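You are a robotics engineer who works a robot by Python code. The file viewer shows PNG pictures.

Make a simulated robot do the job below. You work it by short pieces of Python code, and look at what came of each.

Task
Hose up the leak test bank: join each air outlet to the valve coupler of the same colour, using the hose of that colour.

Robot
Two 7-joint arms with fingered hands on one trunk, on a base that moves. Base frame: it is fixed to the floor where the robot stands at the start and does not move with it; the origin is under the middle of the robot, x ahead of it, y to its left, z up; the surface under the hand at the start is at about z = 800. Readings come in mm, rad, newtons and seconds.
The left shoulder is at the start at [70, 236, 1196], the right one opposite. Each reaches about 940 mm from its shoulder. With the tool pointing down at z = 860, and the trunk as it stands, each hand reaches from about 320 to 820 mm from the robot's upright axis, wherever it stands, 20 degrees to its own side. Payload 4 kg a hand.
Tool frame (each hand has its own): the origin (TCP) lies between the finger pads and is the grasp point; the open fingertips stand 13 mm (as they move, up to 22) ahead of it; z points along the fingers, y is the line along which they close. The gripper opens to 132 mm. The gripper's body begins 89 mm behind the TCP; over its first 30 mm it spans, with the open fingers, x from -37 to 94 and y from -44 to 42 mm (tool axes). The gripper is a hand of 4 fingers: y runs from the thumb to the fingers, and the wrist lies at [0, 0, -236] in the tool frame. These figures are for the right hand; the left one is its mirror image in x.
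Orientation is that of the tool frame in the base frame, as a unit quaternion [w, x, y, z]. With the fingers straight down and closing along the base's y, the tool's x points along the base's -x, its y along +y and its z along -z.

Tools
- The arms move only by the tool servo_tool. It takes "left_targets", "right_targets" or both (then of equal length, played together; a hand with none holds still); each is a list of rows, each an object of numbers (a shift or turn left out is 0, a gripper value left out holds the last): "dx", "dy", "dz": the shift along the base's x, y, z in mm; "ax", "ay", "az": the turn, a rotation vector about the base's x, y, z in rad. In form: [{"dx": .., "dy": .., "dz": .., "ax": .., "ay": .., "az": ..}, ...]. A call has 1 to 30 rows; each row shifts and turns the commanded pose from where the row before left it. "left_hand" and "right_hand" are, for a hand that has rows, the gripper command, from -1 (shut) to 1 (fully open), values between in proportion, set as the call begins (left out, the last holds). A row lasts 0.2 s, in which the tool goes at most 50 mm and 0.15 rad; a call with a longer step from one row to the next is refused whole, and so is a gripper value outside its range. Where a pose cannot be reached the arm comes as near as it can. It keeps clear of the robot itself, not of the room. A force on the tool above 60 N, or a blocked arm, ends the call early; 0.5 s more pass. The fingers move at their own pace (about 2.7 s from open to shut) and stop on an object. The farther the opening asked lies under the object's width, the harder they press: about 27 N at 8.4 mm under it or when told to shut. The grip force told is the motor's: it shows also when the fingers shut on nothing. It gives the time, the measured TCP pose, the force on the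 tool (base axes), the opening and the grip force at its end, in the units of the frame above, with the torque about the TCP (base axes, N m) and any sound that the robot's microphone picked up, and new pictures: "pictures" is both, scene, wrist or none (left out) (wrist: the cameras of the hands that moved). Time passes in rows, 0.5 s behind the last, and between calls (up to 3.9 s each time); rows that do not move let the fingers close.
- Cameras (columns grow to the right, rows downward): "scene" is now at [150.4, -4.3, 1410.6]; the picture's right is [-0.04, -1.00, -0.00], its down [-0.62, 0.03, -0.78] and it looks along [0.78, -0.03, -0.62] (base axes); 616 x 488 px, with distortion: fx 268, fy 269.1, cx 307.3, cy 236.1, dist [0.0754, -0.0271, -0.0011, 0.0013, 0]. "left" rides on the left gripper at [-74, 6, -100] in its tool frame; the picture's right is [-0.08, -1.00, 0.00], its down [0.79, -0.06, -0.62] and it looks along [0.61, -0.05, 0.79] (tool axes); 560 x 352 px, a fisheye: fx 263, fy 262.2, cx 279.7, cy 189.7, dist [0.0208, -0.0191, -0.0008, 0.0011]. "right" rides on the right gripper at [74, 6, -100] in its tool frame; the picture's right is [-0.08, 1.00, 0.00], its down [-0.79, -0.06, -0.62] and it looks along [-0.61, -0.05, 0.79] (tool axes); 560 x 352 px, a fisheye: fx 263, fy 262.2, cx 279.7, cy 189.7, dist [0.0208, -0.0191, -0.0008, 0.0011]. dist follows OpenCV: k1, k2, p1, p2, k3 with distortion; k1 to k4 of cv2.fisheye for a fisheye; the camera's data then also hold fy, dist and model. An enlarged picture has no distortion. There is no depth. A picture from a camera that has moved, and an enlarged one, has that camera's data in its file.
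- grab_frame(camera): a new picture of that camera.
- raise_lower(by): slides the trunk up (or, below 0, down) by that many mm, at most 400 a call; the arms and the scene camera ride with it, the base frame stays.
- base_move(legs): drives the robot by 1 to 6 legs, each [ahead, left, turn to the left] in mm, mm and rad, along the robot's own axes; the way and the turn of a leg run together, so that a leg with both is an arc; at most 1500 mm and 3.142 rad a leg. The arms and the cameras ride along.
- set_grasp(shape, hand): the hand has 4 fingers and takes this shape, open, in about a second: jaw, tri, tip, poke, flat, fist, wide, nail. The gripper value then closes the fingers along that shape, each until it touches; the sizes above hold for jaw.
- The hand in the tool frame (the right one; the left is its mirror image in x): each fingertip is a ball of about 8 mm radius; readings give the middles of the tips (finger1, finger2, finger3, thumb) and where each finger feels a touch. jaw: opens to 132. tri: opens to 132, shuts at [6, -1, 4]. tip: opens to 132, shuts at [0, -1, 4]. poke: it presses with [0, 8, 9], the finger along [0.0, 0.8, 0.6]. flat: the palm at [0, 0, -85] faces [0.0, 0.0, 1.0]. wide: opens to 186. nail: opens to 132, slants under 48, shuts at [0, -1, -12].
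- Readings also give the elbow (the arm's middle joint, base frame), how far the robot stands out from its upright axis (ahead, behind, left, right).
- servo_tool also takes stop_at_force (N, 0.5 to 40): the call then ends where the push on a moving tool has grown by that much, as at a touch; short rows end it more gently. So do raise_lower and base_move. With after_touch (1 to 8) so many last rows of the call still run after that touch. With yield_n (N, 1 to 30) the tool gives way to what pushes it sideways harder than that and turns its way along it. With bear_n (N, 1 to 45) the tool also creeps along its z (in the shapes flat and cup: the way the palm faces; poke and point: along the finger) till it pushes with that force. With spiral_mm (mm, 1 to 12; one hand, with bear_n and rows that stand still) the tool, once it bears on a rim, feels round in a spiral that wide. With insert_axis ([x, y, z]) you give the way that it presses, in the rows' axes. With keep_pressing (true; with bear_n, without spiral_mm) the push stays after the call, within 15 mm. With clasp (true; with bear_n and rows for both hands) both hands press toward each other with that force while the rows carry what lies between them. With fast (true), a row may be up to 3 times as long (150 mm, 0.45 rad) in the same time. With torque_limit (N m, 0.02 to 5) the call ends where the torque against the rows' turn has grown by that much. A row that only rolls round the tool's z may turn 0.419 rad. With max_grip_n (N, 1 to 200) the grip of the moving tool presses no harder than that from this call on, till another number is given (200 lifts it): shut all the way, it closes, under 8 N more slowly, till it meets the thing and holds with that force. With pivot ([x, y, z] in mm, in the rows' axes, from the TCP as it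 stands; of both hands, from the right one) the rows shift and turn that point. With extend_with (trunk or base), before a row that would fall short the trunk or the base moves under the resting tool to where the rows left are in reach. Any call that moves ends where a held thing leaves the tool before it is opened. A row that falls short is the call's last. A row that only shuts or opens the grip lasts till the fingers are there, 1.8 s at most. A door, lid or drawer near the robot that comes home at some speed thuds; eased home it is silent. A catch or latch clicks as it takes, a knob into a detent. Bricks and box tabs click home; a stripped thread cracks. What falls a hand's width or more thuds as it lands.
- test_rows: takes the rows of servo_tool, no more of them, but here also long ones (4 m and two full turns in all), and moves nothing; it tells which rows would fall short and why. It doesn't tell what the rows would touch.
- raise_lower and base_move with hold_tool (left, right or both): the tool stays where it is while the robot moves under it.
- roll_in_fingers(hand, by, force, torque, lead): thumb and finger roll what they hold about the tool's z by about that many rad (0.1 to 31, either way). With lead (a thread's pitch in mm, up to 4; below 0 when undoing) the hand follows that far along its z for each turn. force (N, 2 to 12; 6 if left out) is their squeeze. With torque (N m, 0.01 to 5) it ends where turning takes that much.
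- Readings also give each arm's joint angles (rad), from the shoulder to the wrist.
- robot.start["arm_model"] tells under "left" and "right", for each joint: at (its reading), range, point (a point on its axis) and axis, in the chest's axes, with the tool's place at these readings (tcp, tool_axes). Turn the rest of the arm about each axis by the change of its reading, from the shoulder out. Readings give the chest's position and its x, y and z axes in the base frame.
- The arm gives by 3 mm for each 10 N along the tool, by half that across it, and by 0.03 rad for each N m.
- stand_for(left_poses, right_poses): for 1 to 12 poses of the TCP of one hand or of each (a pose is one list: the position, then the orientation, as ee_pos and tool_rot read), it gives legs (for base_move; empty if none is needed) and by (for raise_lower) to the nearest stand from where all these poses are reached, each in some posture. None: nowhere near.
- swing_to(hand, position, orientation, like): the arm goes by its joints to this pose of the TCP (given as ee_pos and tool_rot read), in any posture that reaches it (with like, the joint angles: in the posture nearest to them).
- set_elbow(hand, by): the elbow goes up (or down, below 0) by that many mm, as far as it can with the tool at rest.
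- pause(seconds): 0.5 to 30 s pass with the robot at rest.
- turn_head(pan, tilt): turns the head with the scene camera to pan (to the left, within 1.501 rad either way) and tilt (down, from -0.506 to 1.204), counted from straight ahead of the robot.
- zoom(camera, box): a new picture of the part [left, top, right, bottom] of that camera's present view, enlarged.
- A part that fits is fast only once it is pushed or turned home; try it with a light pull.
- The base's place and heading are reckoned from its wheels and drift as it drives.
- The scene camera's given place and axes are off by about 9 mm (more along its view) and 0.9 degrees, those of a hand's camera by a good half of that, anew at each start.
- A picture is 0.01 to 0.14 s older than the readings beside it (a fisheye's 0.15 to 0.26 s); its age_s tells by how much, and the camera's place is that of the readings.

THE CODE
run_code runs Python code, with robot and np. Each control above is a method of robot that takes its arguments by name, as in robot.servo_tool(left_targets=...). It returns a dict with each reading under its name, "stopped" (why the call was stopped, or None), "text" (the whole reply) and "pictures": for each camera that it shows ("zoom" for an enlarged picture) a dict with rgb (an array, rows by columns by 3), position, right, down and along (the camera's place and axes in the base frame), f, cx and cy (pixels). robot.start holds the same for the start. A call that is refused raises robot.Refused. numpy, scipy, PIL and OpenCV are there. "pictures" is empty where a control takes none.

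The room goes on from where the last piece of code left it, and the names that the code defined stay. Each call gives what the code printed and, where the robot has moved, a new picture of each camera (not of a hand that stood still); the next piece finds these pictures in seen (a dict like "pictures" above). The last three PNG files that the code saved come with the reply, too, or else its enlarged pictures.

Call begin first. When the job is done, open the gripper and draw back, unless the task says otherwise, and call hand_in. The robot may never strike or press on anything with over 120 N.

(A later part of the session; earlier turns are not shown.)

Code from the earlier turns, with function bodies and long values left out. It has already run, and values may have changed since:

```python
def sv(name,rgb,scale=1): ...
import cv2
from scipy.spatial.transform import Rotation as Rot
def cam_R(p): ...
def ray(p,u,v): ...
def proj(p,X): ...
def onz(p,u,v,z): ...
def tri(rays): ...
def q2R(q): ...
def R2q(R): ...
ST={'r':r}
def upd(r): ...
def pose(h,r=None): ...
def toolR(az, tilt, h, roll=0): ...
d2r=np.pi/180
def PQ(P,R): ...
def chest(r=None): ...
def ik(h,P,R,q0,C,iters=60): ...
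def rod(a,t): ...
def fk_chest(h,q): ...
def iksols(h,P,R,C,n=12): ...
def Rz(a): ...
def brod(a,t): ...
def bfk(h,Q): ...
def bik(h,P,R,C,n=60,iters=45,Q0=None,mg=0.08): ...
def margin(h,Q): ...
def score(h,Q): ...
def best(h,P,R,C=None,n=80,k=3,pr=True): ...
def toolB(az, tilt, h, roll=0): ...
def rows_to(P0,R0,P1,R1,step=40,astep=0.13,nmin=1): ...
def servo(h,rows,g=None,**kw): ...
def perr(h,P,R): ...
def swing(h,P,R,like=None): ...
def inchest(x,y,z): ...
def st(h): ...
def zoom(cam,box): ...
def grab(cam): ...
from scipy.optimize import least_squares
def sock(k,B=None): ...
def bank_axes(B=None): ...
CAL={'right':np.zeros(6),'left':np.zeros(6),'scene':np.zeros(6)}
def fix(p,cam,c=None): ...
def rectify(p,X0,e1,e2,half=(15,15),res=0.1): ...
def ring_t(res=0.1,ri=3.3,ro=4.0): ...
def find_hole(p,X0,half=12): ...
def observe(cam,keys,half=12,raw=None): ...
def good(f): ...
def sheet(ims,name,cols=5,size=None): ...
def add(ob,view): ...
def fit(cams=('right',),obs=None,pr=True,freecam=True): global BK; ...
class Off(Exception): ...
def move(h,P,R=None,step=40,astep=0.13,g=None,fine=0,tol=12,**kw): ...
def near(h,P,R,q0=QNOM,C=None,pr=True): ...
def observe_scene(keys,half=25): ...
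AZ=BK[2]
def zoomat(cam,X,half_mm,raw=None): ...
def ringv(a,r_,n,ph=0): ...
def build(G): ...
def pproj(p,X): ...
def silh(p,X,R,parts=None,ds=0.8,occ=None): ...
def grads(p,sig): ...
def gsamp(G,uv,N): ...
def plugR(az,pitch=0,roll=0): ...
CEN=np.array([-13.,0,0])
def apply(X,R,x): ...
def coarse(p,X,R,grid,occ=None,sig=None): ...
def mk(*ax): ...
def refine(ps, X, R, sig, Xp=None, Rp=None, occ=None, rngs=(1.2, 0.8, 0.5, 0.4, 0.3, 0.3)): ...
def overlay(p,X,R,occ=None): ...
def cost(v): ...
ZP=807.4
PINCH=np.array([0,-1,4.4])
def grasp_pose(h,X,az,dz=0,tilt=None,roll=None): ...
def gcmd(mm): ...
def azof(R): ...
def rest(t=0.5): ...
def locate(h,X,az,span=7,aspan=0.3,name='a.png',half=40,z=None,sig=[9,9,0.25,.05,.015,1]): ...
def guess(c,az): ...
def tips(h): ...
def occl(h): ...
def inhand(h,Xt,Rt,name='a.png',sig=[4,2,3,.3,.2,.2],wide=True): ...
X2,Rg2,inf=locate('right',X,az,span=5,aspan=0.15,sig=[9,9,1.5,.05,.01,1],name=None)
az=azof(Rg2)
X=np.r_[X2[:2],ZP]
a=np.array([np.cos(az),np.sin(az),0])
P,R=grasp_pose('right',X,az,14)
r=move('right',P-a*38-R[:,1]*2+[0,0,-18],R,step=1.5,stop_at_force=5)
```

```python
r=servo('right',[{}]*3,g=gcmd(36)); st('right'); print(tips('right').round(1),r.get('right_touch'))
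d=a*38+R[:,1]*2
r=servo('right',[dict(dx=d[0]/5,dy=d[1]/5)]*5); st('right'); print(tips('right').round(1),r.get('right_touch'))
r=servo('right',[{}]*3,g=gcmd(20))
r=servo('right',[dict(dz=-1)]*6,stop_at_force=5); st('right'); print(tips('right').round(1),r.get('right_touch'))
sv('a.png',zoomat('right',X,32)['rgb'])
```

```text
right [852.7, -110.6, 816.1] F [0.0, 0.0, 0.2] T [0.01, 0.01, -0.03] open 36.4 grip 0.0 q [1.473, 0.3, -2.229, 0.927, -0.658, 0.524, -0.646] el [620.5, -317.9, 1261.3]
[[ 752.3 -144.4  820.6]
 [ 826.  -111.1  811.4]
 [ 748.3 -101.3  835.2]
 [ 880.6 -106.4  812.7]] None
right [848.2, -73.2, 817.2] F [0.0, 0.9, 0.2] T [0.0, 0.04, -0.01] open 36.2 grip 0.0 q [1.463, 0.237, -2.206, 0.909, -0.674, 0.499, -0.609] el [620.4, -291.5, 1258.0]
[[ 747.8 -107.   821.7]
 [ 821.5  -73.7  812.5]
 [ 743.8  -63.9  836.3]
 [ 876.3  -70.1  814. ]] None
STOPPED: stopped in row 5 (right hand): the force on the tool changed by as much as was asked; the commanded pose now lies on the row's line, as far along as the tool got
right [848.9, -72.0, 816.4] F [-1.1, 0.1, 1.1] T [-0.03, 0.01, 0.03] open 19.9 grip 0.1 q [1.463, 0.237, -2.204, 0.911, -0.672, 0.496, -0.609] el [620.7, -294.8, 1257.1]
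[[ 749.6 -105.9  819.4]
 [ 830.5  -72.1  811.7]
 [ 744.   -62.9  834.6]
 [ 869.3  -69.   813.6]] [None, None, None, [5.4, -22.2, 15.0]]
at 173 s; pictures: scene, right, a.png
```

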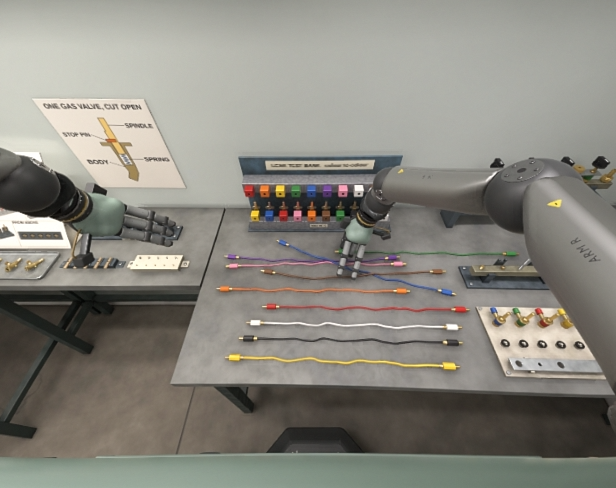

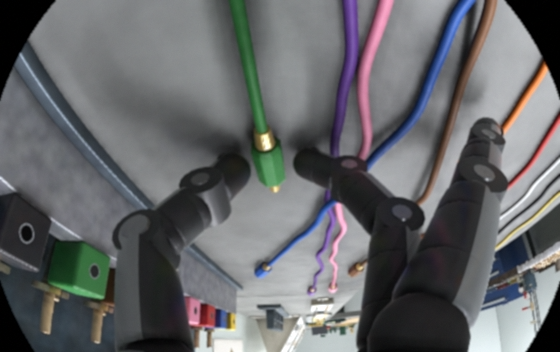

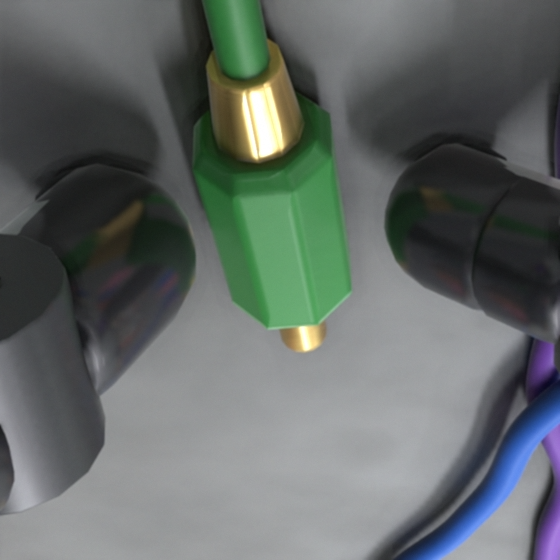

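```python
P0,R0=pose('right'); w=a*(-2*d2r); pv=R0@np.array([0,-20,4.])
r=servo('right',[dict(ax=w[0],ay=w[1]),{}],pivot=[float(v) for v in pv])
r=servo('right',[{}]*4,bear_n=3); st('right'); print(tips('right').round(1),r.get('right_touch'))
r=servo('right',[{}]*8,g=-1,max_grip_n=7,bear_n=3); st('right'); print(tips('right').round(1),r.get('right_touch'),r['right_fingertips'])
Pm,Rm=pose('right'); Xt,Rt=Rm.T@(X2-Pm),Rm.T@Rg2; print(Xt)
Xt,Rt,inf=inhand('right',Xt,Rt)
```

```text
right [847.8, -72.9, 816.1] F [0.2, -1.8, 3.8] T [-0.03, 0.06, 0.02] open 20.2 grip 0.0 q [1.468, 0.267, -2.19, 0.97, -0.654, 0.431, -0.606] el [620.5, -307.3, 1260.9]
[[ 748.5 -106.9  815.9]
 [ 829.7  -72.7  810.9]
 [ 742.4  -63.8  831. ]
 [ 867.1  -69.8  812.9]] [None, [5.2, 16.2, 13.8], None, None]
right [845.2, -73.8, 816.0] F [-1.4, -0.1, 4.1] T [-0.11, 0.29, 0.01] open 9.3 grip 6.8 q [1.468, 0.262, -2.194, 0.965, -0.663, 0.44, -0.604] el [617.8, -305.2, 1258.9]
[[ 759.6 -103.2  806.6]
 [ 833.6  -72.6  810.6]
 [ 761.8  -58.3  819.1]
 [ 859.4  -71.   812.8]] [[24.9, 87.7, 4.7], [-0.5, 7.3, 4.5], None, [1.6, -7.0, 6.1]] [[23.4, 87.9, -0.7], [-0.4, 11.6, 5.5], [-22.8, 81.7, 1.9], [-0.4, -14.3, 4.0]]
[-13.334  -4.383  15.146]
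in hand [-13.2  -0.   15.4] tip [-25.9   0.6  19.2] turn vs before [ 0.087 -0.008  0.047] {'rms': 0.074, 'frac': 0.91, 'n': 164} | world az 1.698 pitch 0.039
at 178 s; pictures: scene, right, a.png
```

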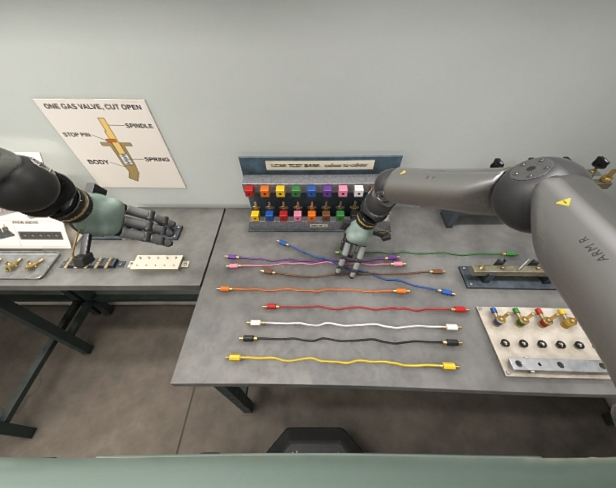

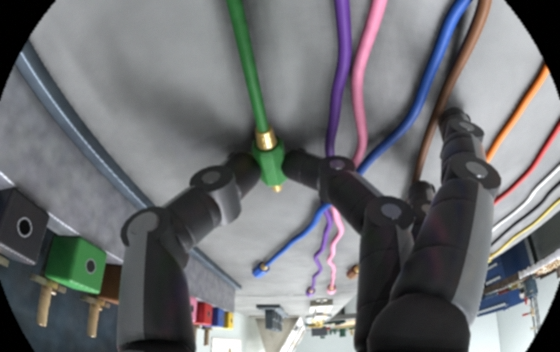

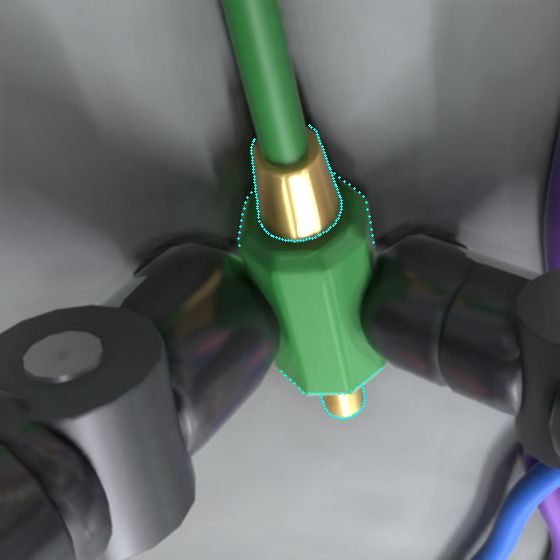

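```python
r=servo('right',[{}]*5,g=gcmd(22),max_grip_n=12); st('right'); print(tips('right').round(1),r.get('right_touch'))
r=servo('right',[{}]*6,bear_n=6); st('right'); print(tips('right').round(1),r.get('right_touch'))
r=servo('right',[{}]*8,g=gcmd(7),bear_n=6); st('right'); print(tips('right').round(1),r.get('right_touch'),r['right_fingertips'])
Xt,Rt,inf=inhand('right',Xt,Rt)
def axis_at_pinch(Xt,Rt):
    t=(PINCH-Xt)@Rt[:,0]; return round(-t,1),(Rt.T@(PINCH-Xt)).round(1)
print(axis_at_pinch(Xt,Rt))
```

```text
right [847.0, -72.9, 815.6] F [-0.6, 0.3, 2.9] T [-0.02, 0.07, 0.01] open 22.2 grip 0.0 q [1.47, 0.269, -2.19, 0.974, -0.656, 0.429, -0.606] el [620.1, -304.5, 1259.5]
[[ 749.9 -105.5  812.8]
 [ 828.9  -72.7  809.3]
 [ 742.7  -63.9  830.1]
 [ 867.5  -70.8  813.5]] [None, [5.5, 17.6, 15.6], None, None]
right [846.2, -72.0, 814.8] F [-0.9, -0.7, 4.2] T [-0.02, 0.08, -0.01] open 24.3 grip 0.1 q [1.468, 0.264, -2.192, 0.969, -0.658, 0.433, -0.606] el [618.5, -305.0, 1260.6]
[[ 749.2 -104.6  812.4]
 [ 827.2  -71.9  809.1]
 [ 741.9  -63.1  829.7]
 [ 866.7  -69.9  812.6]] [None, [5.3, 17.3, 14.2], None, None]
right [846.6, -71.4, 814.3] F [0.1, -1.2, 7.3] T [-0.06, 0.14, -0.01] open 13.0 grip 11.3 q [1.464, 0.262, -2.19, 0.965, -0.658, 0.433, -0.606] el [616.5, -302.5, 1258.7]
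[[ 757.2 -101.4  806.2]
 [ 834.6  -70.6  810.2]
 [ 758.   -56.8  819. ]
 [ 860.   -69.9  811.8]] [[25.0, 91.6, 3.2], [0.2, 6.9, 4.7], None, [1.8, -8.8, 6.7]] [[22.9, 91.8, -2.9], [-0.5, 12.0, 4.0], [-23.1, 86.9, -0.4], [0.6, -13.4, 3.0]]
in hand [-10.8   1.8  13.7] tip [-23.5   2.2  17.4] turn vs before [ 0.007 -0.001 -0.009] {'rms': 0.082, 'frac': 0.9, 'n': 164} | world az 1.689 pitch 0.043
(np.float64(13.1), array([-13.1,  -1.6,   6.1]))
at 185 s; pictures: scene, right, a.png
```

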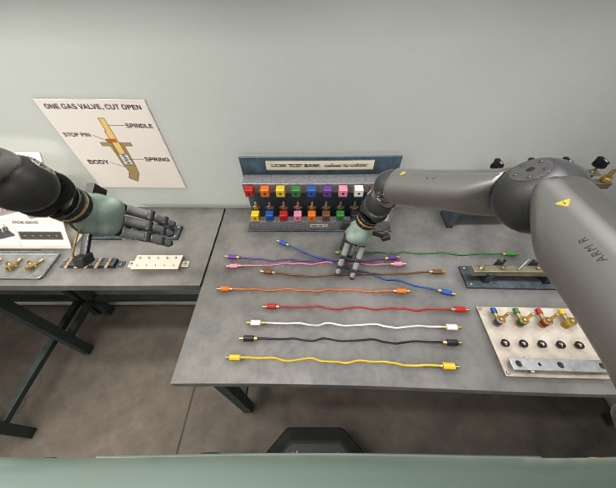

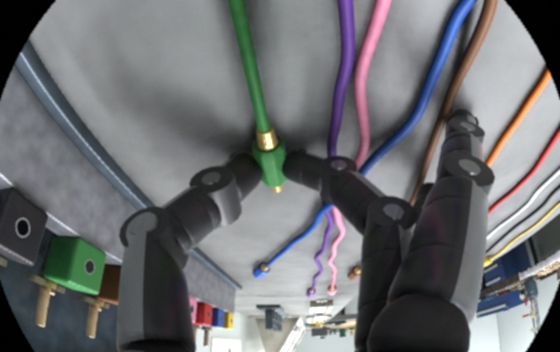

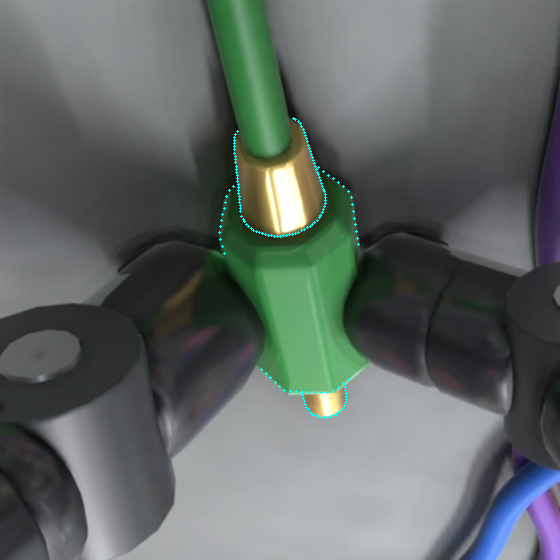

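```python
r=servo('right',[dict(dz=5)]*5+[{}]); st('right'); print(r.get('right_touch'),r['right_fingertips'])
Xt,Rt,inf=inhand('right',Xt,Rt); print(axis_at_pinch(Xt,Rt))
```

```text
STOPPED: stopped in row 6 (right hand): the held thing left the tool; the commanded pose is now the measured one
right [847.1, -69.3, 835.4] F [0.1, 0.0, -0.3] T [0.0, -0.02, 0.01] open 5.5 grip 0.0 q [1.508, 0.284, -2.175, 1.023, -0.686, 0.421, -0.593] el [621.6, -312.0, 1271.7]
None [[22.9, 101.5, -10.6], [-0.4, 10.9, 5.2], [-23.3, 102.4, -11.6], [0.0, -13.7, 4.2]]
in hand [-14.2   3.5  25.6] tip [-25.7   5.2  32. ] turn vs before [0.298 0.242 0.027] {'rms': 0.132, 'frac': 0.41, 'n': 83} | world az 1.771 pitch -0.184
(np.float64(23.1), array([-23.1,   3.1,  11.2]))
at 186 s; pictures: scene, right, a.png
```

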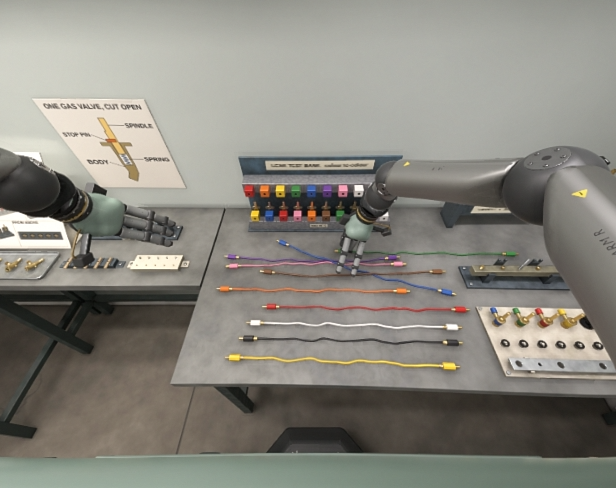

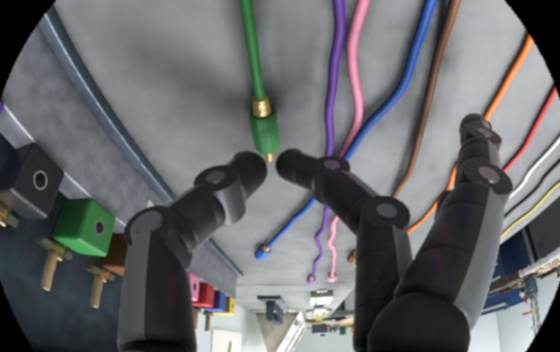

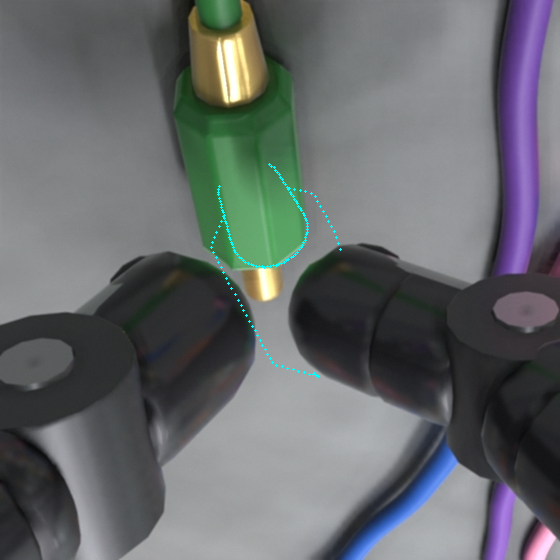

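```python
r=servo('right',[dict(dz=25)]*2+[dict(dx=-20)]*2)
r=upd(robot.set_grasp(shape='nail',hand='right')); r=servo('right',[{}]*12,g=gcmd(24)); print(r['right_fingertips'])
PINCH=np.array([0,-1,-11.5])
P,R=grasp_pose('right',X,az,25,0,0); r=move('right',P,R,step=15,fine=1); rest()
X2,Rg2,inf=locate('right',X,az,span=6,aspan=0.15,sig=[9,9,1.5,.05,.01,1],name=None)
az=azof(Rg2); X=np.r_[X2[:2],ZP]
P,R=grasp_pose('right',X,az,6,0,0); r=move('right',P,R,step=5,fine=1)
r=move('right',P+[0,0,-12],R,step=1.5,stop_at_force=4); st('right'); print(tips('right').round(1),r.get('right_touch'))
sv('a.png',zoomat('right',X,36)['rgb'])
```

```text
[[22.9, 103.0, -12.4], [0.5, 19.6, -11.3], [-23.2, 102.1, -12.0], [-0.3, -22.2, -13.0]]
plug [849.7 -55.9 806. ] az 1.648 pitch 0.037 {'rms': 0.061, 'frac': 0.97, 'n': 229} moved [ 1.2  0.1 -1.4]
STOPPED: stopped in row 7 (right hand): the force on the tool changed by as much as was asked; the commanded pose now lies on the row's line, as far along as the tool got
right [848.5, -70.6, 798.1] F [0.2, 0.4, 1.6] T [0.01, 0.04, 0.02] open 23.8 grip 0.0 q [1.382, -0.087, -2.327, 0.527, -0.972, 0.503, -0.67] el [597.8, -183.5, 1226.4]
[[ 747.6 -101.5  810.9]
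 [ 829.   -72.6  809.5]
 [ 745.   -55.4  810.6]
 [ 871.   -69.3  810.2]] [None, None, None, [-0.5, -21.7, -2.7]]
at 201 s; pictures: scene, right, a.png
```

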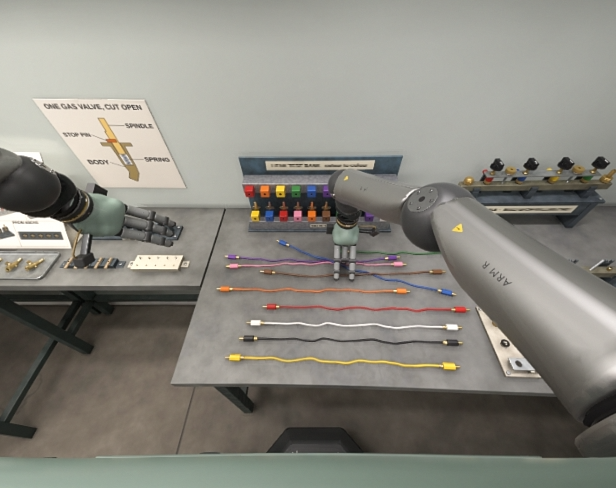

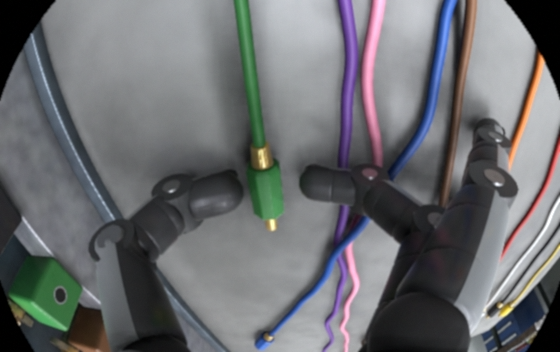

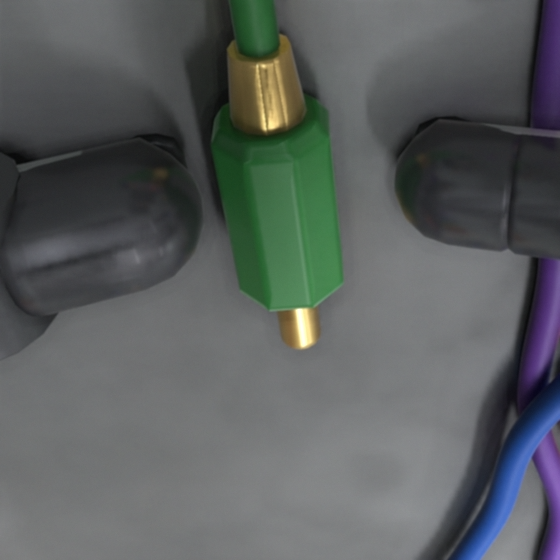

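```python
r=servo('right',[dict(dx=1.5),{}]); r=servo('right',[{}]*3,bear_n=3)
r=servo('right',[{}]*8,g=-1,max_grip_n=5,bear_n=3); st('right'); print(tips('right').round(1),r.get('right_touch'),r['right_fingertips'])
Pm,Rm=pose('right'); Xt,Rt=Rm.T@(X2-Pm),Rm.T@Rg2
Xt,Rt,inf=inhand('right',Xt,Rt,'a.png'); print(axis_at_pinch(Xt,Rt))
r=servo('right',[dict(dz=8)]*3+[{}]); st('right'); print(r.get('right_touch'),r['right_fingertips'])
Xt,Rt,inf=inhand('right',Xt,Rt,'b.png'); print(axis_at_pinch(Xt,Rt))
```

```text
right [848.0, -71.7, 799.0] F [-2.2, 0.2, 4.7] T [-0.03, 0.4, -0.05] open 10.4 grip 5.0 q [1.377, -0.103, -2.351, 0.494, -0.972, 0.543, -0.674] el [598.0, -183.5, 1223.9]
[[ 753.9 -101.7  806.1]
 [ 836.1  -73.1  809.3]
 [ 751.3  -55.6  806.7]
 [ 862.8  -70.7  811.4]] [[23.0, 96.2, -0.3], [0.4, 5.8, -10.8], [-23.6, 95.8, 0.0], [-0.2, -8.0, -12.5]] [[22.9, 96.2, -5.7], [0.5, 12.1, -10.1], [-23.3, 95.3, -6.2], [0.1, -14.6, -12.6]]
in hand [-16.9  -0.1  -9.6] tip [-30.2   0.1 -10.2] turn vs before [-0.018 -0.01   0.012] {'rms': 0.069, 'frac': 0.92, 'n': 183} | world az 1.659 pitch 0.046
(np.float64(16.8), array([-16.8,  -0.8,   2.6]))
right [847.8, -71.2, 821.9] F [0.1, -0.6, -0.6] T [0.01, -0.01, 0.02] open 10.4 grip 4.6 q [1.447, -0.033, -2.257, 0.648, -1.012, 0.438, -0.66] el [608.1, -200.9, 1252.0]
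[None, [-0.8, 7.9, -10.8], None, [-0.3, -8.0, -12.0]] [[22.9, 92.2, -3.3], [0.7, 13.2, -10.9], [-22.6, 91.9, -2.5], [0.1, -14.6, -12.6]]
in hand [-17.2  -0.8  -8. ] tip [-30.5  -0.6  -8.8] turn vs before [ 0.033 -0.021  0.   ] {'rms': 0.073, 'frac': 0.94, 'n': 188} | world az 1.660 pitch 0.068
(np.float64(16.9), array([-16.9,   0. ,   4.6]))
at 205 s; pictures: scene, right, a.png, b.png
```

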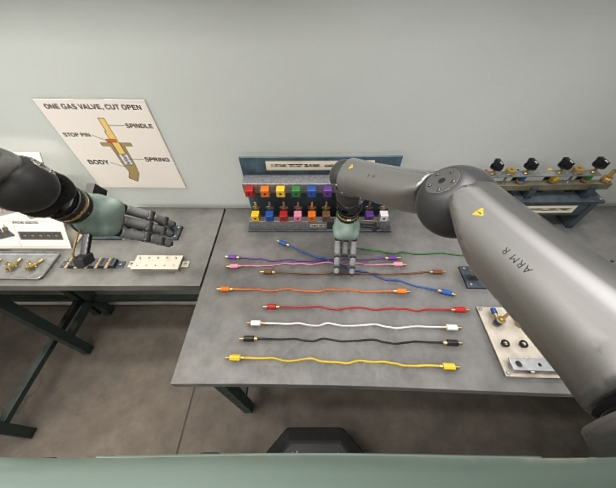

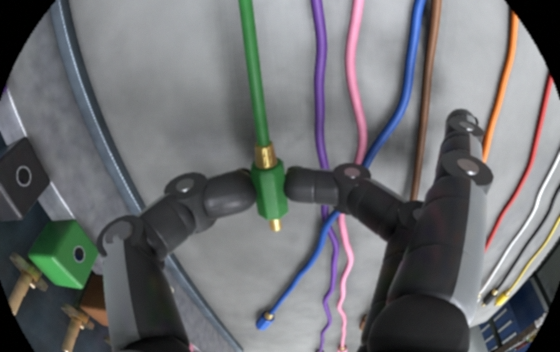

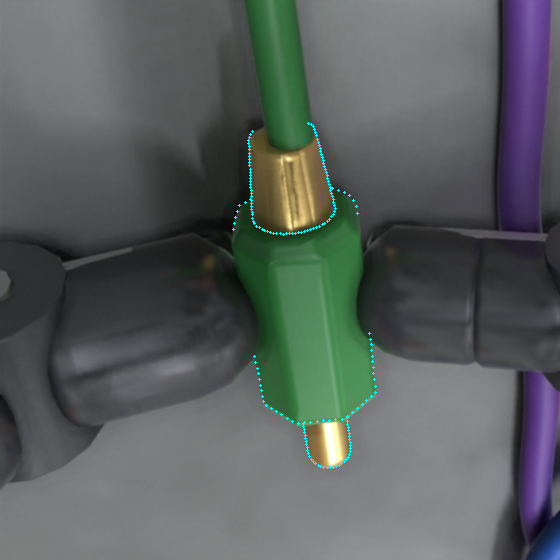

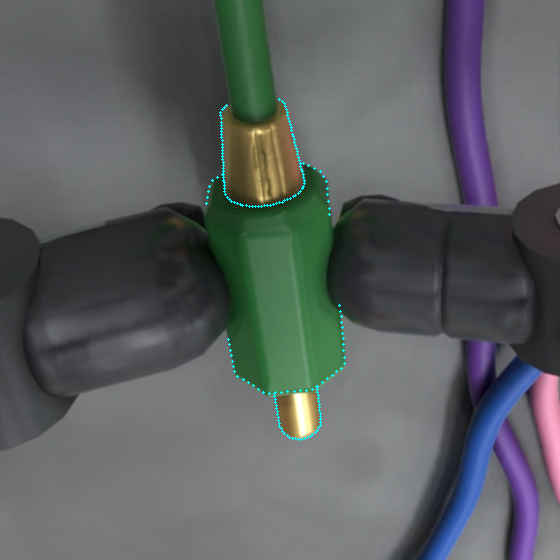

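```python
r=servo('right',[dict(dz=-8),{}])
for f in (9,14,20):
    r=servo('right',[{}]*5,g=-1,max_grip_n=f); st('right'); print(r.get('right_touch'),r['right_fingertips'])
    if r['stopped'] or r['right_opening']<5: break
    Xt,Rt,inf=inhand('right',Xt,Rt,'a.png',wide=False); print(axis_at_pinch(Xt,Rt))
```

```text
right [848.8, -69.8, 812.2] F [-0.5, 0.3, 0.3] T [0.04, 0.01, -0.03] open 9.6 grip 8.8 q [1.424, -0.052, -2.276, 0.606, -1.002, 0.456, -0.667] el [606.3, -196.2, 1243.4]
[None, [0.2, 6.8, -11.2], None, [-0.3, -8.4, -13.6]] [[24.2, 82.7, 2.8], [0.0, 11.4, -10.4], [-23.0, 85.5, 1.4], [0.2, -15.5, -13.1]]
in hand [-15.4  -0.2 -10.8] tip [-28.7  -0.  -11.7] turn vs before [-0.002 -0.    -0.001] {'rms': 0.079, 'frac': 0.92, 'n': 186} | world az 1.659 pitch 0.069
(np.float64(15.3), array([-15.3,  -0.6,   1.7]))
right [848.6, -69.9, 812.0] F [0.6, 0.2, 1.5] T [-0.01, 0.13, 0.02] open 9.1 grip 14.2 q [1.422, -0.058, -2.281, 0.597, -1.002, 0.464, -0.668] el [603.6, -194.5, 1242.0]
[None, [-0.6, 6.2, -12.7], None, [0.3, -7.3, -12.7]] [[23.0, 78.6, 2.6], [0.0, 11.4, -10.4], [-23.0, 85.5, 1.4], [0.5, -14.1, -12.9]]
in hand [-15.9   0.6 -11.1] tip [-29.2   0.8 -12. ] turn vs before [-0.004  0.001 -0.   ] {'rms': 0.075, 'frac': 0.95, 'n': 186} | world az 1.659 pitch 0.067
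(np.float64(15.8), array([-15.8,  -1.4,   1.4]))
right [848.8, -69.8, 813.6] F [0.0, 0.4, 1.9] T [-0.03, 0.11, -0.01] open 8.8 grip 20.6 q [1.422, -0.059, -2.283, 0.593, -1.004, 0.468, -0.668] el [603.6, -194.5, 1242.0]
[None, [-0.2, 7.9, -12.2], None, [-0.3, -7.1, -12.9]] [[23.0, 78.6, 2.6], [-0.3, 10.9, -12.7], [-23.0, 85.5, 1.4], [0.5, -14.1, -12.9]]
in hand [-15.8   1.1  -9.7] tip [-29.    1.3 -10.6] turn vs before [-0.005 -0.003  0.003] {'rms': 0.076, 'frac': 0.94, 'n': 183} | world az 1.659 pitch 0.068
(np.float64(15.6), array([-15.6,  -1.9,   2.8]))
at 210 s; pictures: scene, right, a.png
```

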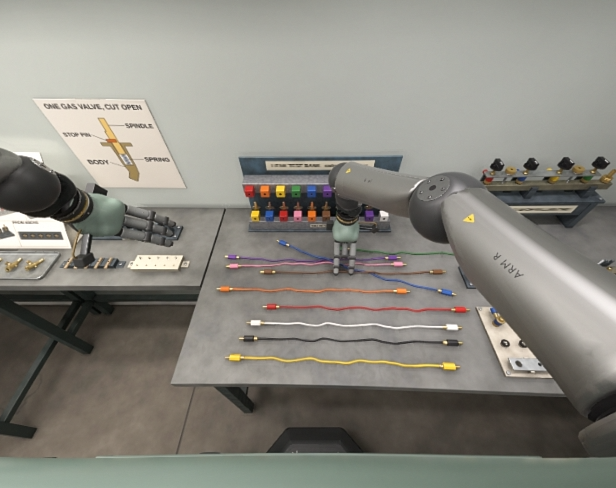

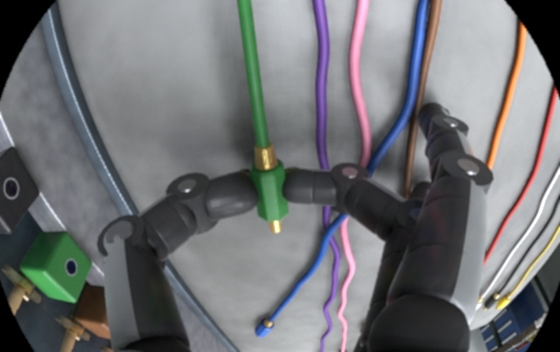

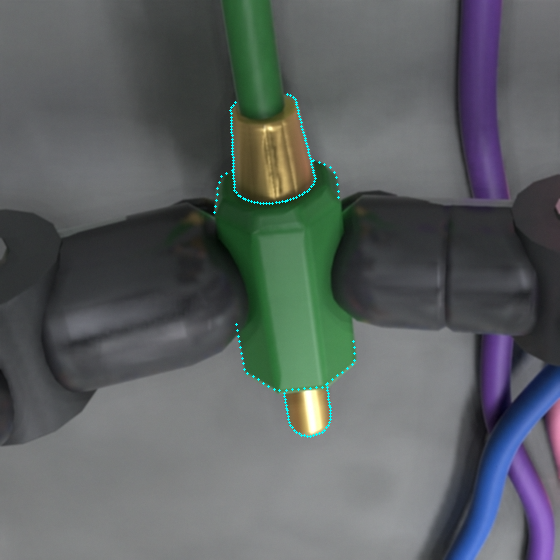

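```python
r=servo('right',[dict(dz=10)]*2+[{}],g=-1,max_grip_n=12); print(r['right_fingertips'])
Pm,Rm=pose('right'); z=zoomat('scene',Pm+Rm@np.array([0,30,-90.]),130)
im=rectify(z,Pm+Rm@np.array([0,20,-90.]),Rm[:,0],Rm[:,2],(110,130),0.35)
for k in range(-100,101,20): cv2.line(im,(int((k+110)/0.35),0),(int((k+110)/0.35),im.shape[0]),(255,0,0) if k==0 else (255,255,0),1)
for k in range(-200,41,40): cv2.line(im,(0,int((k+90+130)/0.35)),(40,int((k+90+130)/0.35)),(255,0,0),1)
sv('a.png',im)
```

```text
[[23.3, 77.5, 3.9], [-0.3, 12.7, -11.5], [-23.0, 85.5, 1.4], [0.5, -14.1, -12.9]]
at 211 s; pictures: scene, right, a.png
```

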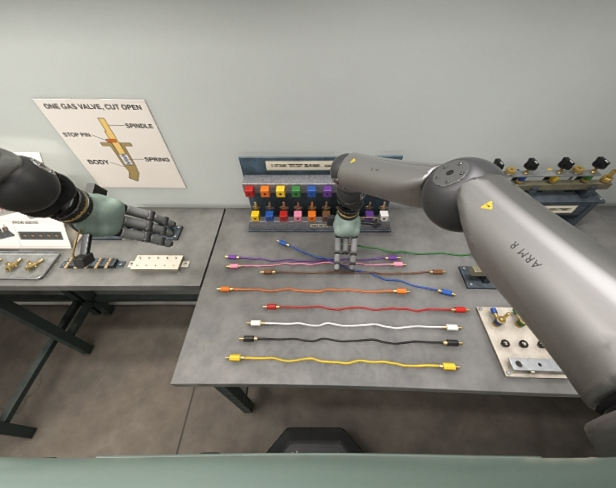

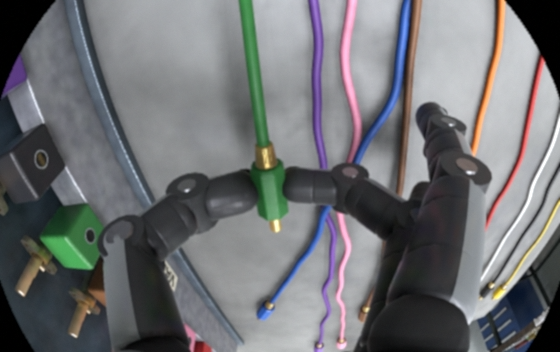

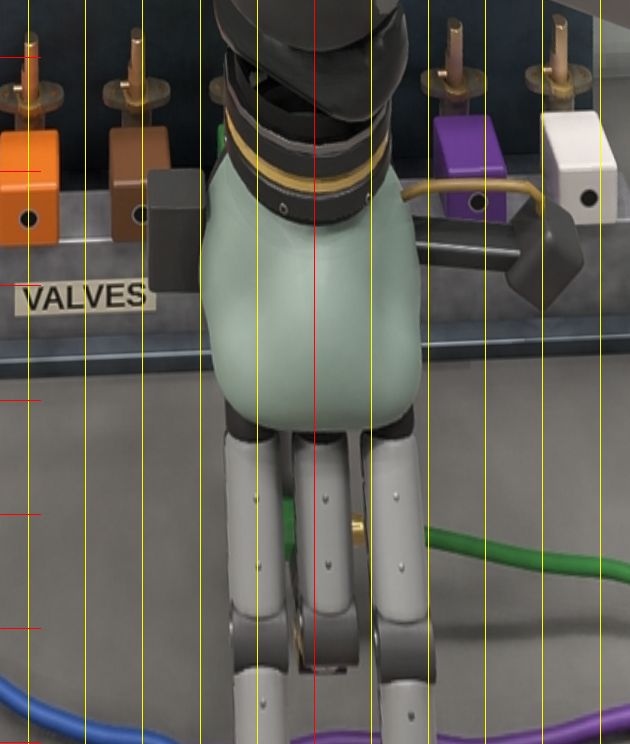

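```python
MNT={}
def orth(R):
    U,_,Vt=np.linalg.svd(R); return U@Vt
for h in ('right','left'):
    ts=[];Rs=[]
    for rr in [robot.start]+[upd(robot.servo_tool(**{h+'_targets':[{}]},pictures='wrist')) for i in range(4)]:
        p=rr['pictures'][h]; Pm,Rm=pose(h,rr); ts.append(Rm.T@(p['position']-Pm)); Rs.append(Rm.T@orth(cam_R(p)))
    print(np.array(ts).round(2)); MNT[h]=(np.mean(ts,0),orth(np.mean(Rs,0))); print(MNT[h])
def tool_of(p,h):
    # tool pose that belongs to a corrected picture
    c=CAL[h]; Rc=cam_R(p)@Rot.from_rotvec(c[3:]).as_matrix().T; pos=p['position']-Rc@c[:3]
    Rm=Rc@MNT[h][1].T; return pos-Rm@MNT[h][0],Rm
def inhand(h,Xt,Rt,name='a.png',sig=[4,2,3,.3,.2,.2],wide=True,pr=True):
    Pm,Rm=pose(h); p=zoomat(h,Pm+Rm@(Xt+Rt@CEN),32); Pm,Rm=tool_of(p,h); X=Pm+Rm@Xt; R=Rm@Rt
    T=[Pm+Rm@np.array(t) for t in ST['r'][h+'_fingertips']]; occ=[(T[1],8.5),(T[3],10.5)]
    X1,R1=X,R
    if wide: X1,R1=coarse(p,X,R,mk(0,np.arange(-3,3.1,.6),np.arange(-4,4.1,.6),0,np.arange(-.24,.25,.06),np.arange(-.2,.21,.04)),occ)
    X1,R1,inf,_=refine([p],X1,R1,sig,X,R,occ)
    if name: sv(name,overlay(p,X1,R1,occ))
    Xt2,Rt2=Rm.T@(X1-Pm),Rm.T@R1
    if pr: print('in hand tip',(Xt2+Rt2[:,0]*13.3).round(1),'axis',Rt2[:,0].round(3),'pinch',axis_at_pinch(Xt2,Rt2)[1],inf,'| world az %.3f pitch %.3f'%(azof(R1),R1[2,0]))
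    return Xt2,Rt2,inf
for i in range(4): Xt,Rt,inf=inhand('right',Xt,Rt,'a.png',wide=False)
```

```text
[[ 73.5    6.4  -99.99]
 [ 73.81   6.37 -99.69]
 [ 73.71   6.36 -99.69]
 [ 73.71   6.36 -99.69]
 [ 73.81   6.37 -99.69]]
(array([ 73.705,   6.37 , -99.75 ]), array([[-0.077, -0.784, -0.616],
       [ 0.997, -0.06 , -0.049],
       [ 0.002, -0.617,  0.787]]))
[[ -72.5     5.1  -100.05]
 [ -73.45    6.28 -101.43]
 [ -73.36    6.44 -101.59]
 [ -73.47    6.09 -101.43]
 [ -73.43    6.19 -101.52]]
(array([ -73.241,    6.018, -101.202]), array([[-0.076,  0.785,  0.615],
       [-0.997, -0.06 , -0.047],
       [ 0.   , -0.616,  0.787]]))
in hand tip [-28.8   0.  -10.5] axis [-0.997  0.014 -0.075] pinch [-15.4  -0.6   3.1] {'rms': 0.075, 'frac': 0.94, 'n': 181} | world az 1.658 pitch 0.077
in hand tip [-28.9   0.  -10.5] axis [-0.997  0.014 -0.077] pinch [-15.4  -0.6   3.2] {'rms': 0.077, 'frac': 0.95, 'n': 182} | world az 1.658 pitch 0.079
in hand tip [-28.9   0.  -10.5] axis [-0.997  0.014 -0.076] pinch [-15.4  -0.6   3.2] {'rms': 0.079, 'frac': 0.95, 'n': 182} | world az 1.658 pitch 0.078
in hand tip [-28.9   0.  -10.5] axis [-0.997  0.014 -0.077] pinch [-15.4  -0.6   3.2] {'rms': 0.078, 'frac': 0.93, 'n': 182} | world az 1.658 pitch 0.079
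at 214 s; pictures: scene, a.png
```

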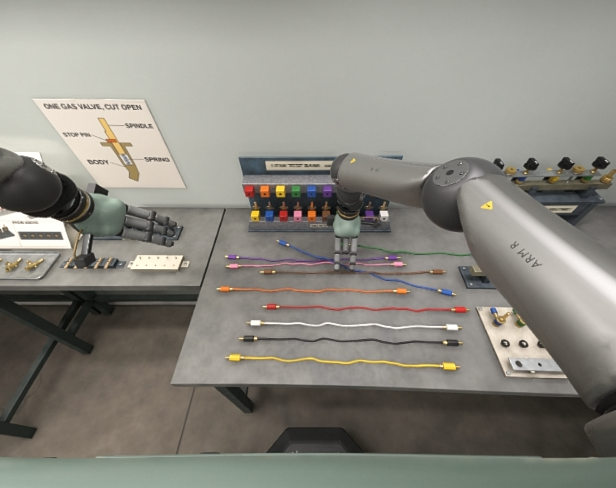

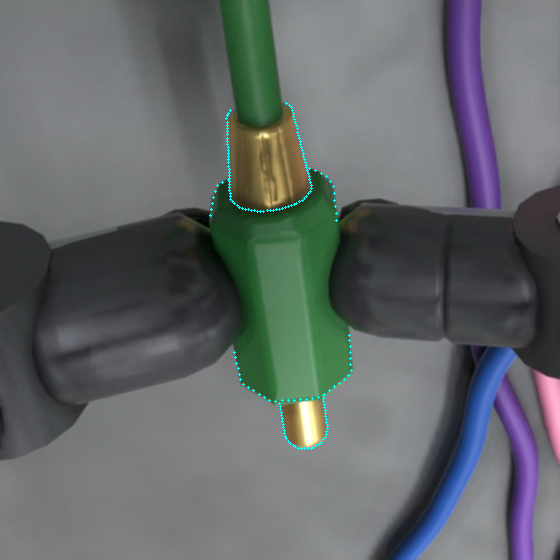

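```python
for h,sg in (('right',1),('left',-1)): MNT[h]=(np.array([73.6*sg,6.2,-100.]),MNT[h][1])
Ri=toolB(AZ,27*d2r,'right',35*d2r)
n_,s_,u_=bank_axes()
for k in ('L6','L9','U6'): near('right',sock(k)-n_*15,Ri)
r=move('right',[820,-70,900],toolB(az,10*d2r,'right'),step=20)
Pq=sock('L6')-n_*80+u_*50
print(robot.test_rows(right_targets=rows_to(*pose('right'),Pq,Ri,30,0.12))['text'])
r=move('right',Pq,Ri,step=20,astep=0.1); rest(); st('right')
Xt,Rt,inf=inhand('right',Xt,Rt,'a.png')
```

```text
[ 1.38  0.47 -2.02  1.11 -0.26  0.14  0.95] [ 604. -371. 1238.] margin 0.55
[ 1.37  0.68 -2.03  1.05 -0.23  0.35  0.82] [ 579. -438. 1243.] margin 0.53
[ 1.58  0.57 -1.98  1.32 -0.42  0.11  1.03] [ 602. -403. 1304.] margin 0.59
every row is in reach
right fingertips at the last pose, as now bent (base frame): [[838.0, 8.0, 945.0], [859.0, -57.0, 926.0], [878.0, 5.0, 968.0], [860.0, -80.0, 913.0]]
right [865.1, -61.4, 911.2] F [0.0, -0.5, -1.5] T [-0.03, -0.02, 0.03] open 8.5 grip 11.7 q [1.14, 0.709, -1.447, 1.504, -0.616, -0.175, 0.723] el [558.4, -449.7, 1196.9]
in hand tip [-28.1   0.4 -11.5] axis [-0.997  0.029 -0.066] pinch [-14.8  -0.6   1.9] {'rms': 0.086, 'frac': 0.9, 'n': 186} | world az -0.196 pitch 0.437
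at 222 s; pictures: scene, right, a.png
```

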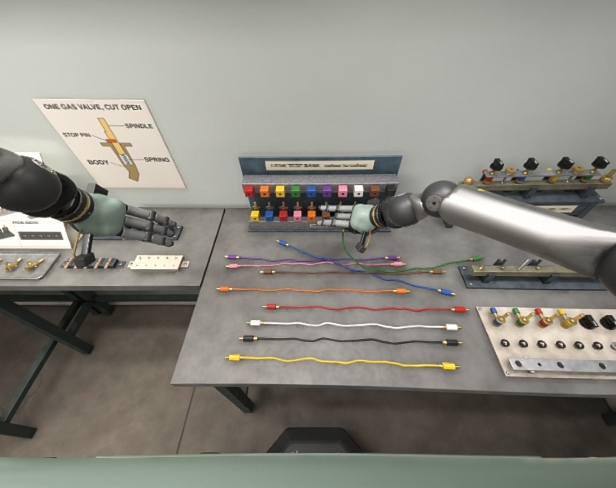

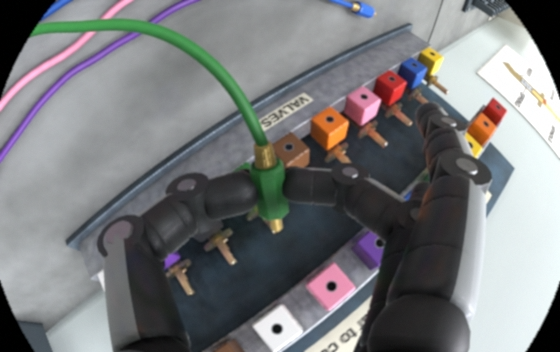

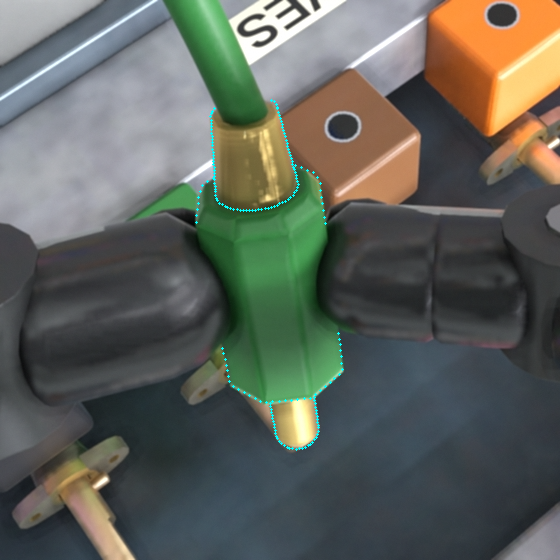

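```python
def reloc(h,keys,half=8,pr=True,raw=None):
    # pose of the bank as this camera sees it now: returns shift and small turn (about the seen holes) to add to the model
    ob=[f for f in observe(h,keys,half,raw) if good(f)]
    if len(ob)<2: raise Off('too few holes %s'%[f['k'] for f in ob])
    c=CAL[h]; c0=np.mean([sock(f['k']) for f in ob],0)
    def res(x):
        Rr=Rot.from_rotvec(x[3:]).as_matrix(); out=[]
        for f in ob:
            o=f['pos']+f['R']@c[:3]; d=f['R']@Rot.from_rotvec(c[3:]).as_matrix()@f['d']
            v=c0+Rr@(sock(f['k'])-c0)+x[:3]-o; out.append((v-d*(v@d))/0.08)
        return np.r_[np.ravel(out),x[:3]/4,x[3:]/0.005]
    s=least_squares(res,np.zeros(6),x_scale=[1,1,1,.01,.01,.01],loss='soft_l1'); x=s.x; Rr=Rot.from_rotvec(x[3:]).as_matrix()
    if pr: print('bank seen',[f['k'] for f in ob],'shift',x[:3].round(1),'turn',x[3:].round(4),'rms %.2f'%(0.08*np.sqrt(np.mean(s.fun[:-6]**2))))
    return (lambda k:c0+Rr@(sock(k)-c0)+x[:3]),ob
def tipw(h,Xt,Rt):
    Pm,Rm=pose(h); return Pm+Rm@(Xt+Rt[:,0]*13.3)
def bankc(v): n,s,u=bank_axes(); return np.array([v@n,v@s,v@u])
def fr(h): return bankc(np.array(ST['r'][h+'_contact_force'])).round(1)
f_,ob=reloc('right',['L3','L4','L5','U6','U7','U5'])
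tt=Xt+Rt[:,0]*13.3
tgt=sock('U6')+u_*(-12.7-3-3.5)-s_*4
r=move('right',tgt-n_*15-Ri@tt,Ri,step=15,fine=1)
r=move('right',tgt+n_*6-Ri@tt,Ri,step=4,stop_at_force=4); rest(); st('right')
print(bankc(tipw('right',Xt,Rt)-sock('U6')).round(1),[bankc(t-sock('U6')).round(0) for t in tips('right')])
sv('a.png',zoomat('right',tipw('right',Xt,Rt),45)['rgb'])
```

```text
bank seen ['L3', 'L4', 'L5', 'U6', 'U7'] shift [ 1.1 -1.8 -0. ] turn [-0.    -0.002 -0.003] rms 0.01
right [929.1, -46.6, 932.0] F [0.0, -0.1, -0.3] T [0.0, 0.01, 0.0] open 8.5 grip 11.9 q [1.227, 0.567, -1.454, 1.227, -0.656, -0.044, 0.679] el [586.1, -404.0, 1215.1]
[  6.6  -3.8 -19.5] [array([-32.,  81.,  -5.]), array([-18.,  14., -23.]), array([ 8., 74., 19.]), array([-19.,  -9., -38.])]
at 226 s; pictures: scene, right, a.png
```

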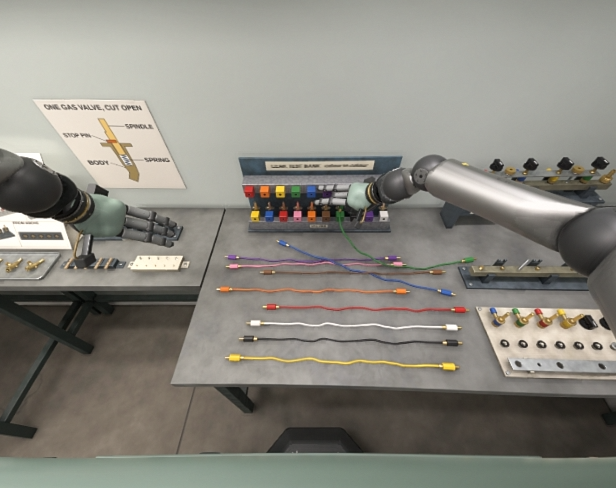

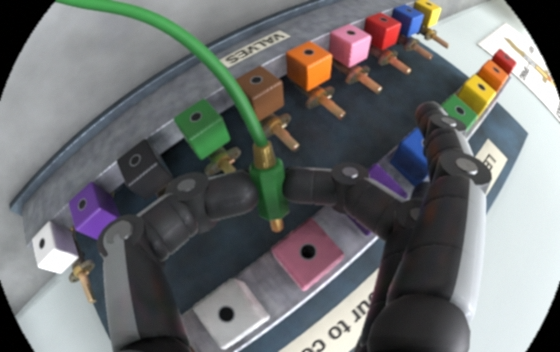

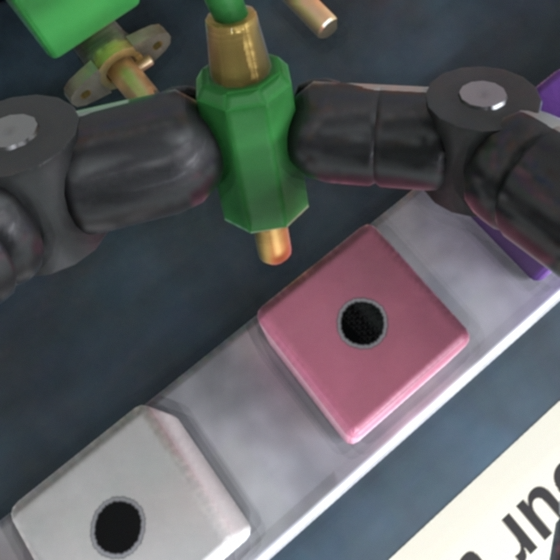

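```python
def drow(v): return dict(dx=float(v[0]),dy=float(v[1]),dz=float(v[2]))
def pivoted(Xt,Rt,ang,h):
    # turn the plug about the pinch so that the pin goes toward the tool's +z
    sg=1 if h=='right' else -1; Q=rod(np.array([0,sg,0.]),ang); return PINCH+Q@(Xt-PINCH),Q@Rt
r=servo('right',[drow(u_*2-n_*0.2)]*5+[{}]*3); st('right')
Xa,Ra,inf=inhand('right',*pivoted(Xt,Rt,0.25,'right'),'a.png')
r=servo('right',[drow(u_*1.6-n_*0.2)]*4+[{}]*3); st('right')
Xb,Rb,inf=inhand('right',*pivoted(Xa,Ra,0.25,'right'),'b.png')
print(bankc(tipw('right',Xb,Rb)-sock('U6')).round(1),r.get('right_touch'))
```

```text
right [928.1, -46.4, 941.8] F [-0.8, -0.3, -3.7] T [0.09, 0.0, -0.04] open 8.4 grip 12.0 q [1.239, 0.574, -1.445, 1.246, -0.674, -0.049, 0.693] el [585.4, -403.4, 1215.9]
in hand tip [-27.1  -1.7  -4.4] axis [-0.98  -0.036  0.195] pinch [-14.7  -0.5   1.6] {'rms': 0.093, 'frac': 0.88, 'n': 170} | world az -0.084 pitch 0.207
right [927.6, -46.9, 946.5] F [-2.0, -0.8, -4.0] T [0.03, 0.09, -0.02] open 6.1 grip 11.6 q [1.246, 0.579, -1.44, 1.253, -0.686, -0.051, 0.698] el [586.2, -405.0, 1220.1]
in hand tip [-26.2  -4.3  -0.7] axis [-0.934 -0.113  0.338] pinch [-15.2   0.1   1.3] {'rms': 0.083, 'frac': 0.88, 'n': 145} | world az -0.055 pitch 0.039
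[  8.3  -1.7 -16.4] [None, [-1.4, 4.6, -9.0], None, [-2.4, -8.0, -9.7]]
at 230 s; pictures: scene, right, a.png, b.png
```

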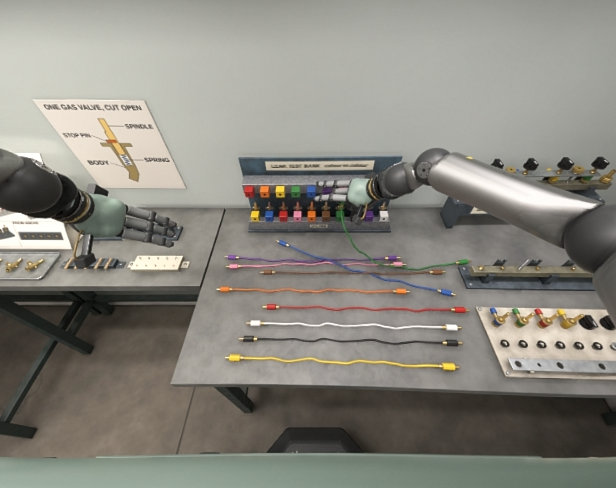

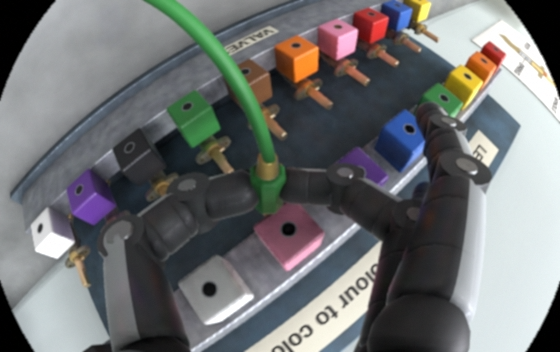

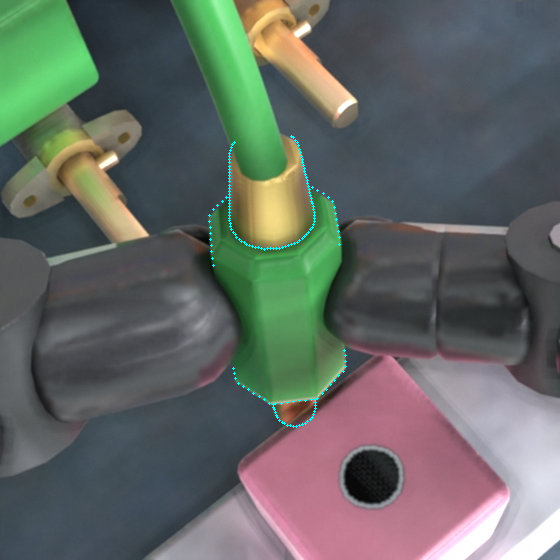

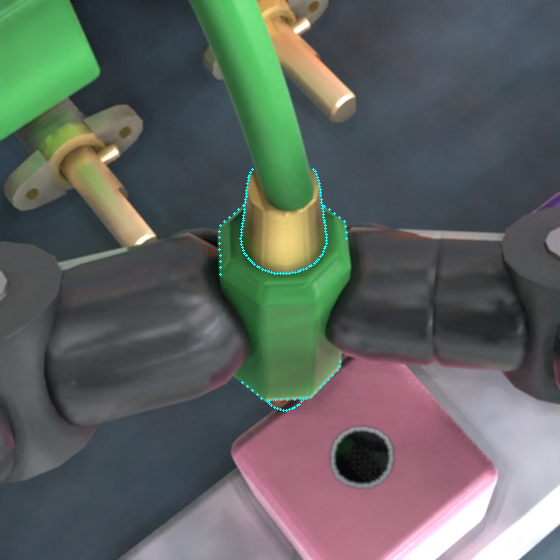

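```python
r=servo('right',[drow(-u_*2)]*4+[drow(-n_*8)]*3+[{}]*2); st('right')
Xt,Rt,inf=inhand('right',Xb,Rb,'a.png'); print(r.get('right_touch'),r['right_fingertips'])
```

```text
right [904.0, -50.4, 939.8] F [0.3, 0.0, 0.0] T [0.03, 0.01, 0.02] open 6.6 grip 12.4 q [1.208, 0.635, -1.429, 1.37, -0.668, -0.108, 0.717] el [578.8, -426.5, 1214.5]
in hand tip [-27.2  -2.6  -4.1] axis [-0.973 -0.057  0.226] pinch [-14.9  -0.1   1.1] {'rms': 0.082, 'frac': 0.92, 'n': 161} | world az -0.078 pitch 0.167
[None, [-0.2, 6.5, -11.0], None, [-0.3, -7.9, -12.8]] [[23.3, 77.5, 3.9], [-0.1, 9.0, -11.6], [-23.1, 85.2, -0.1], [0.0, -14.2, -13.7]]
at 232 s; pictures: scene, right, a.png
```

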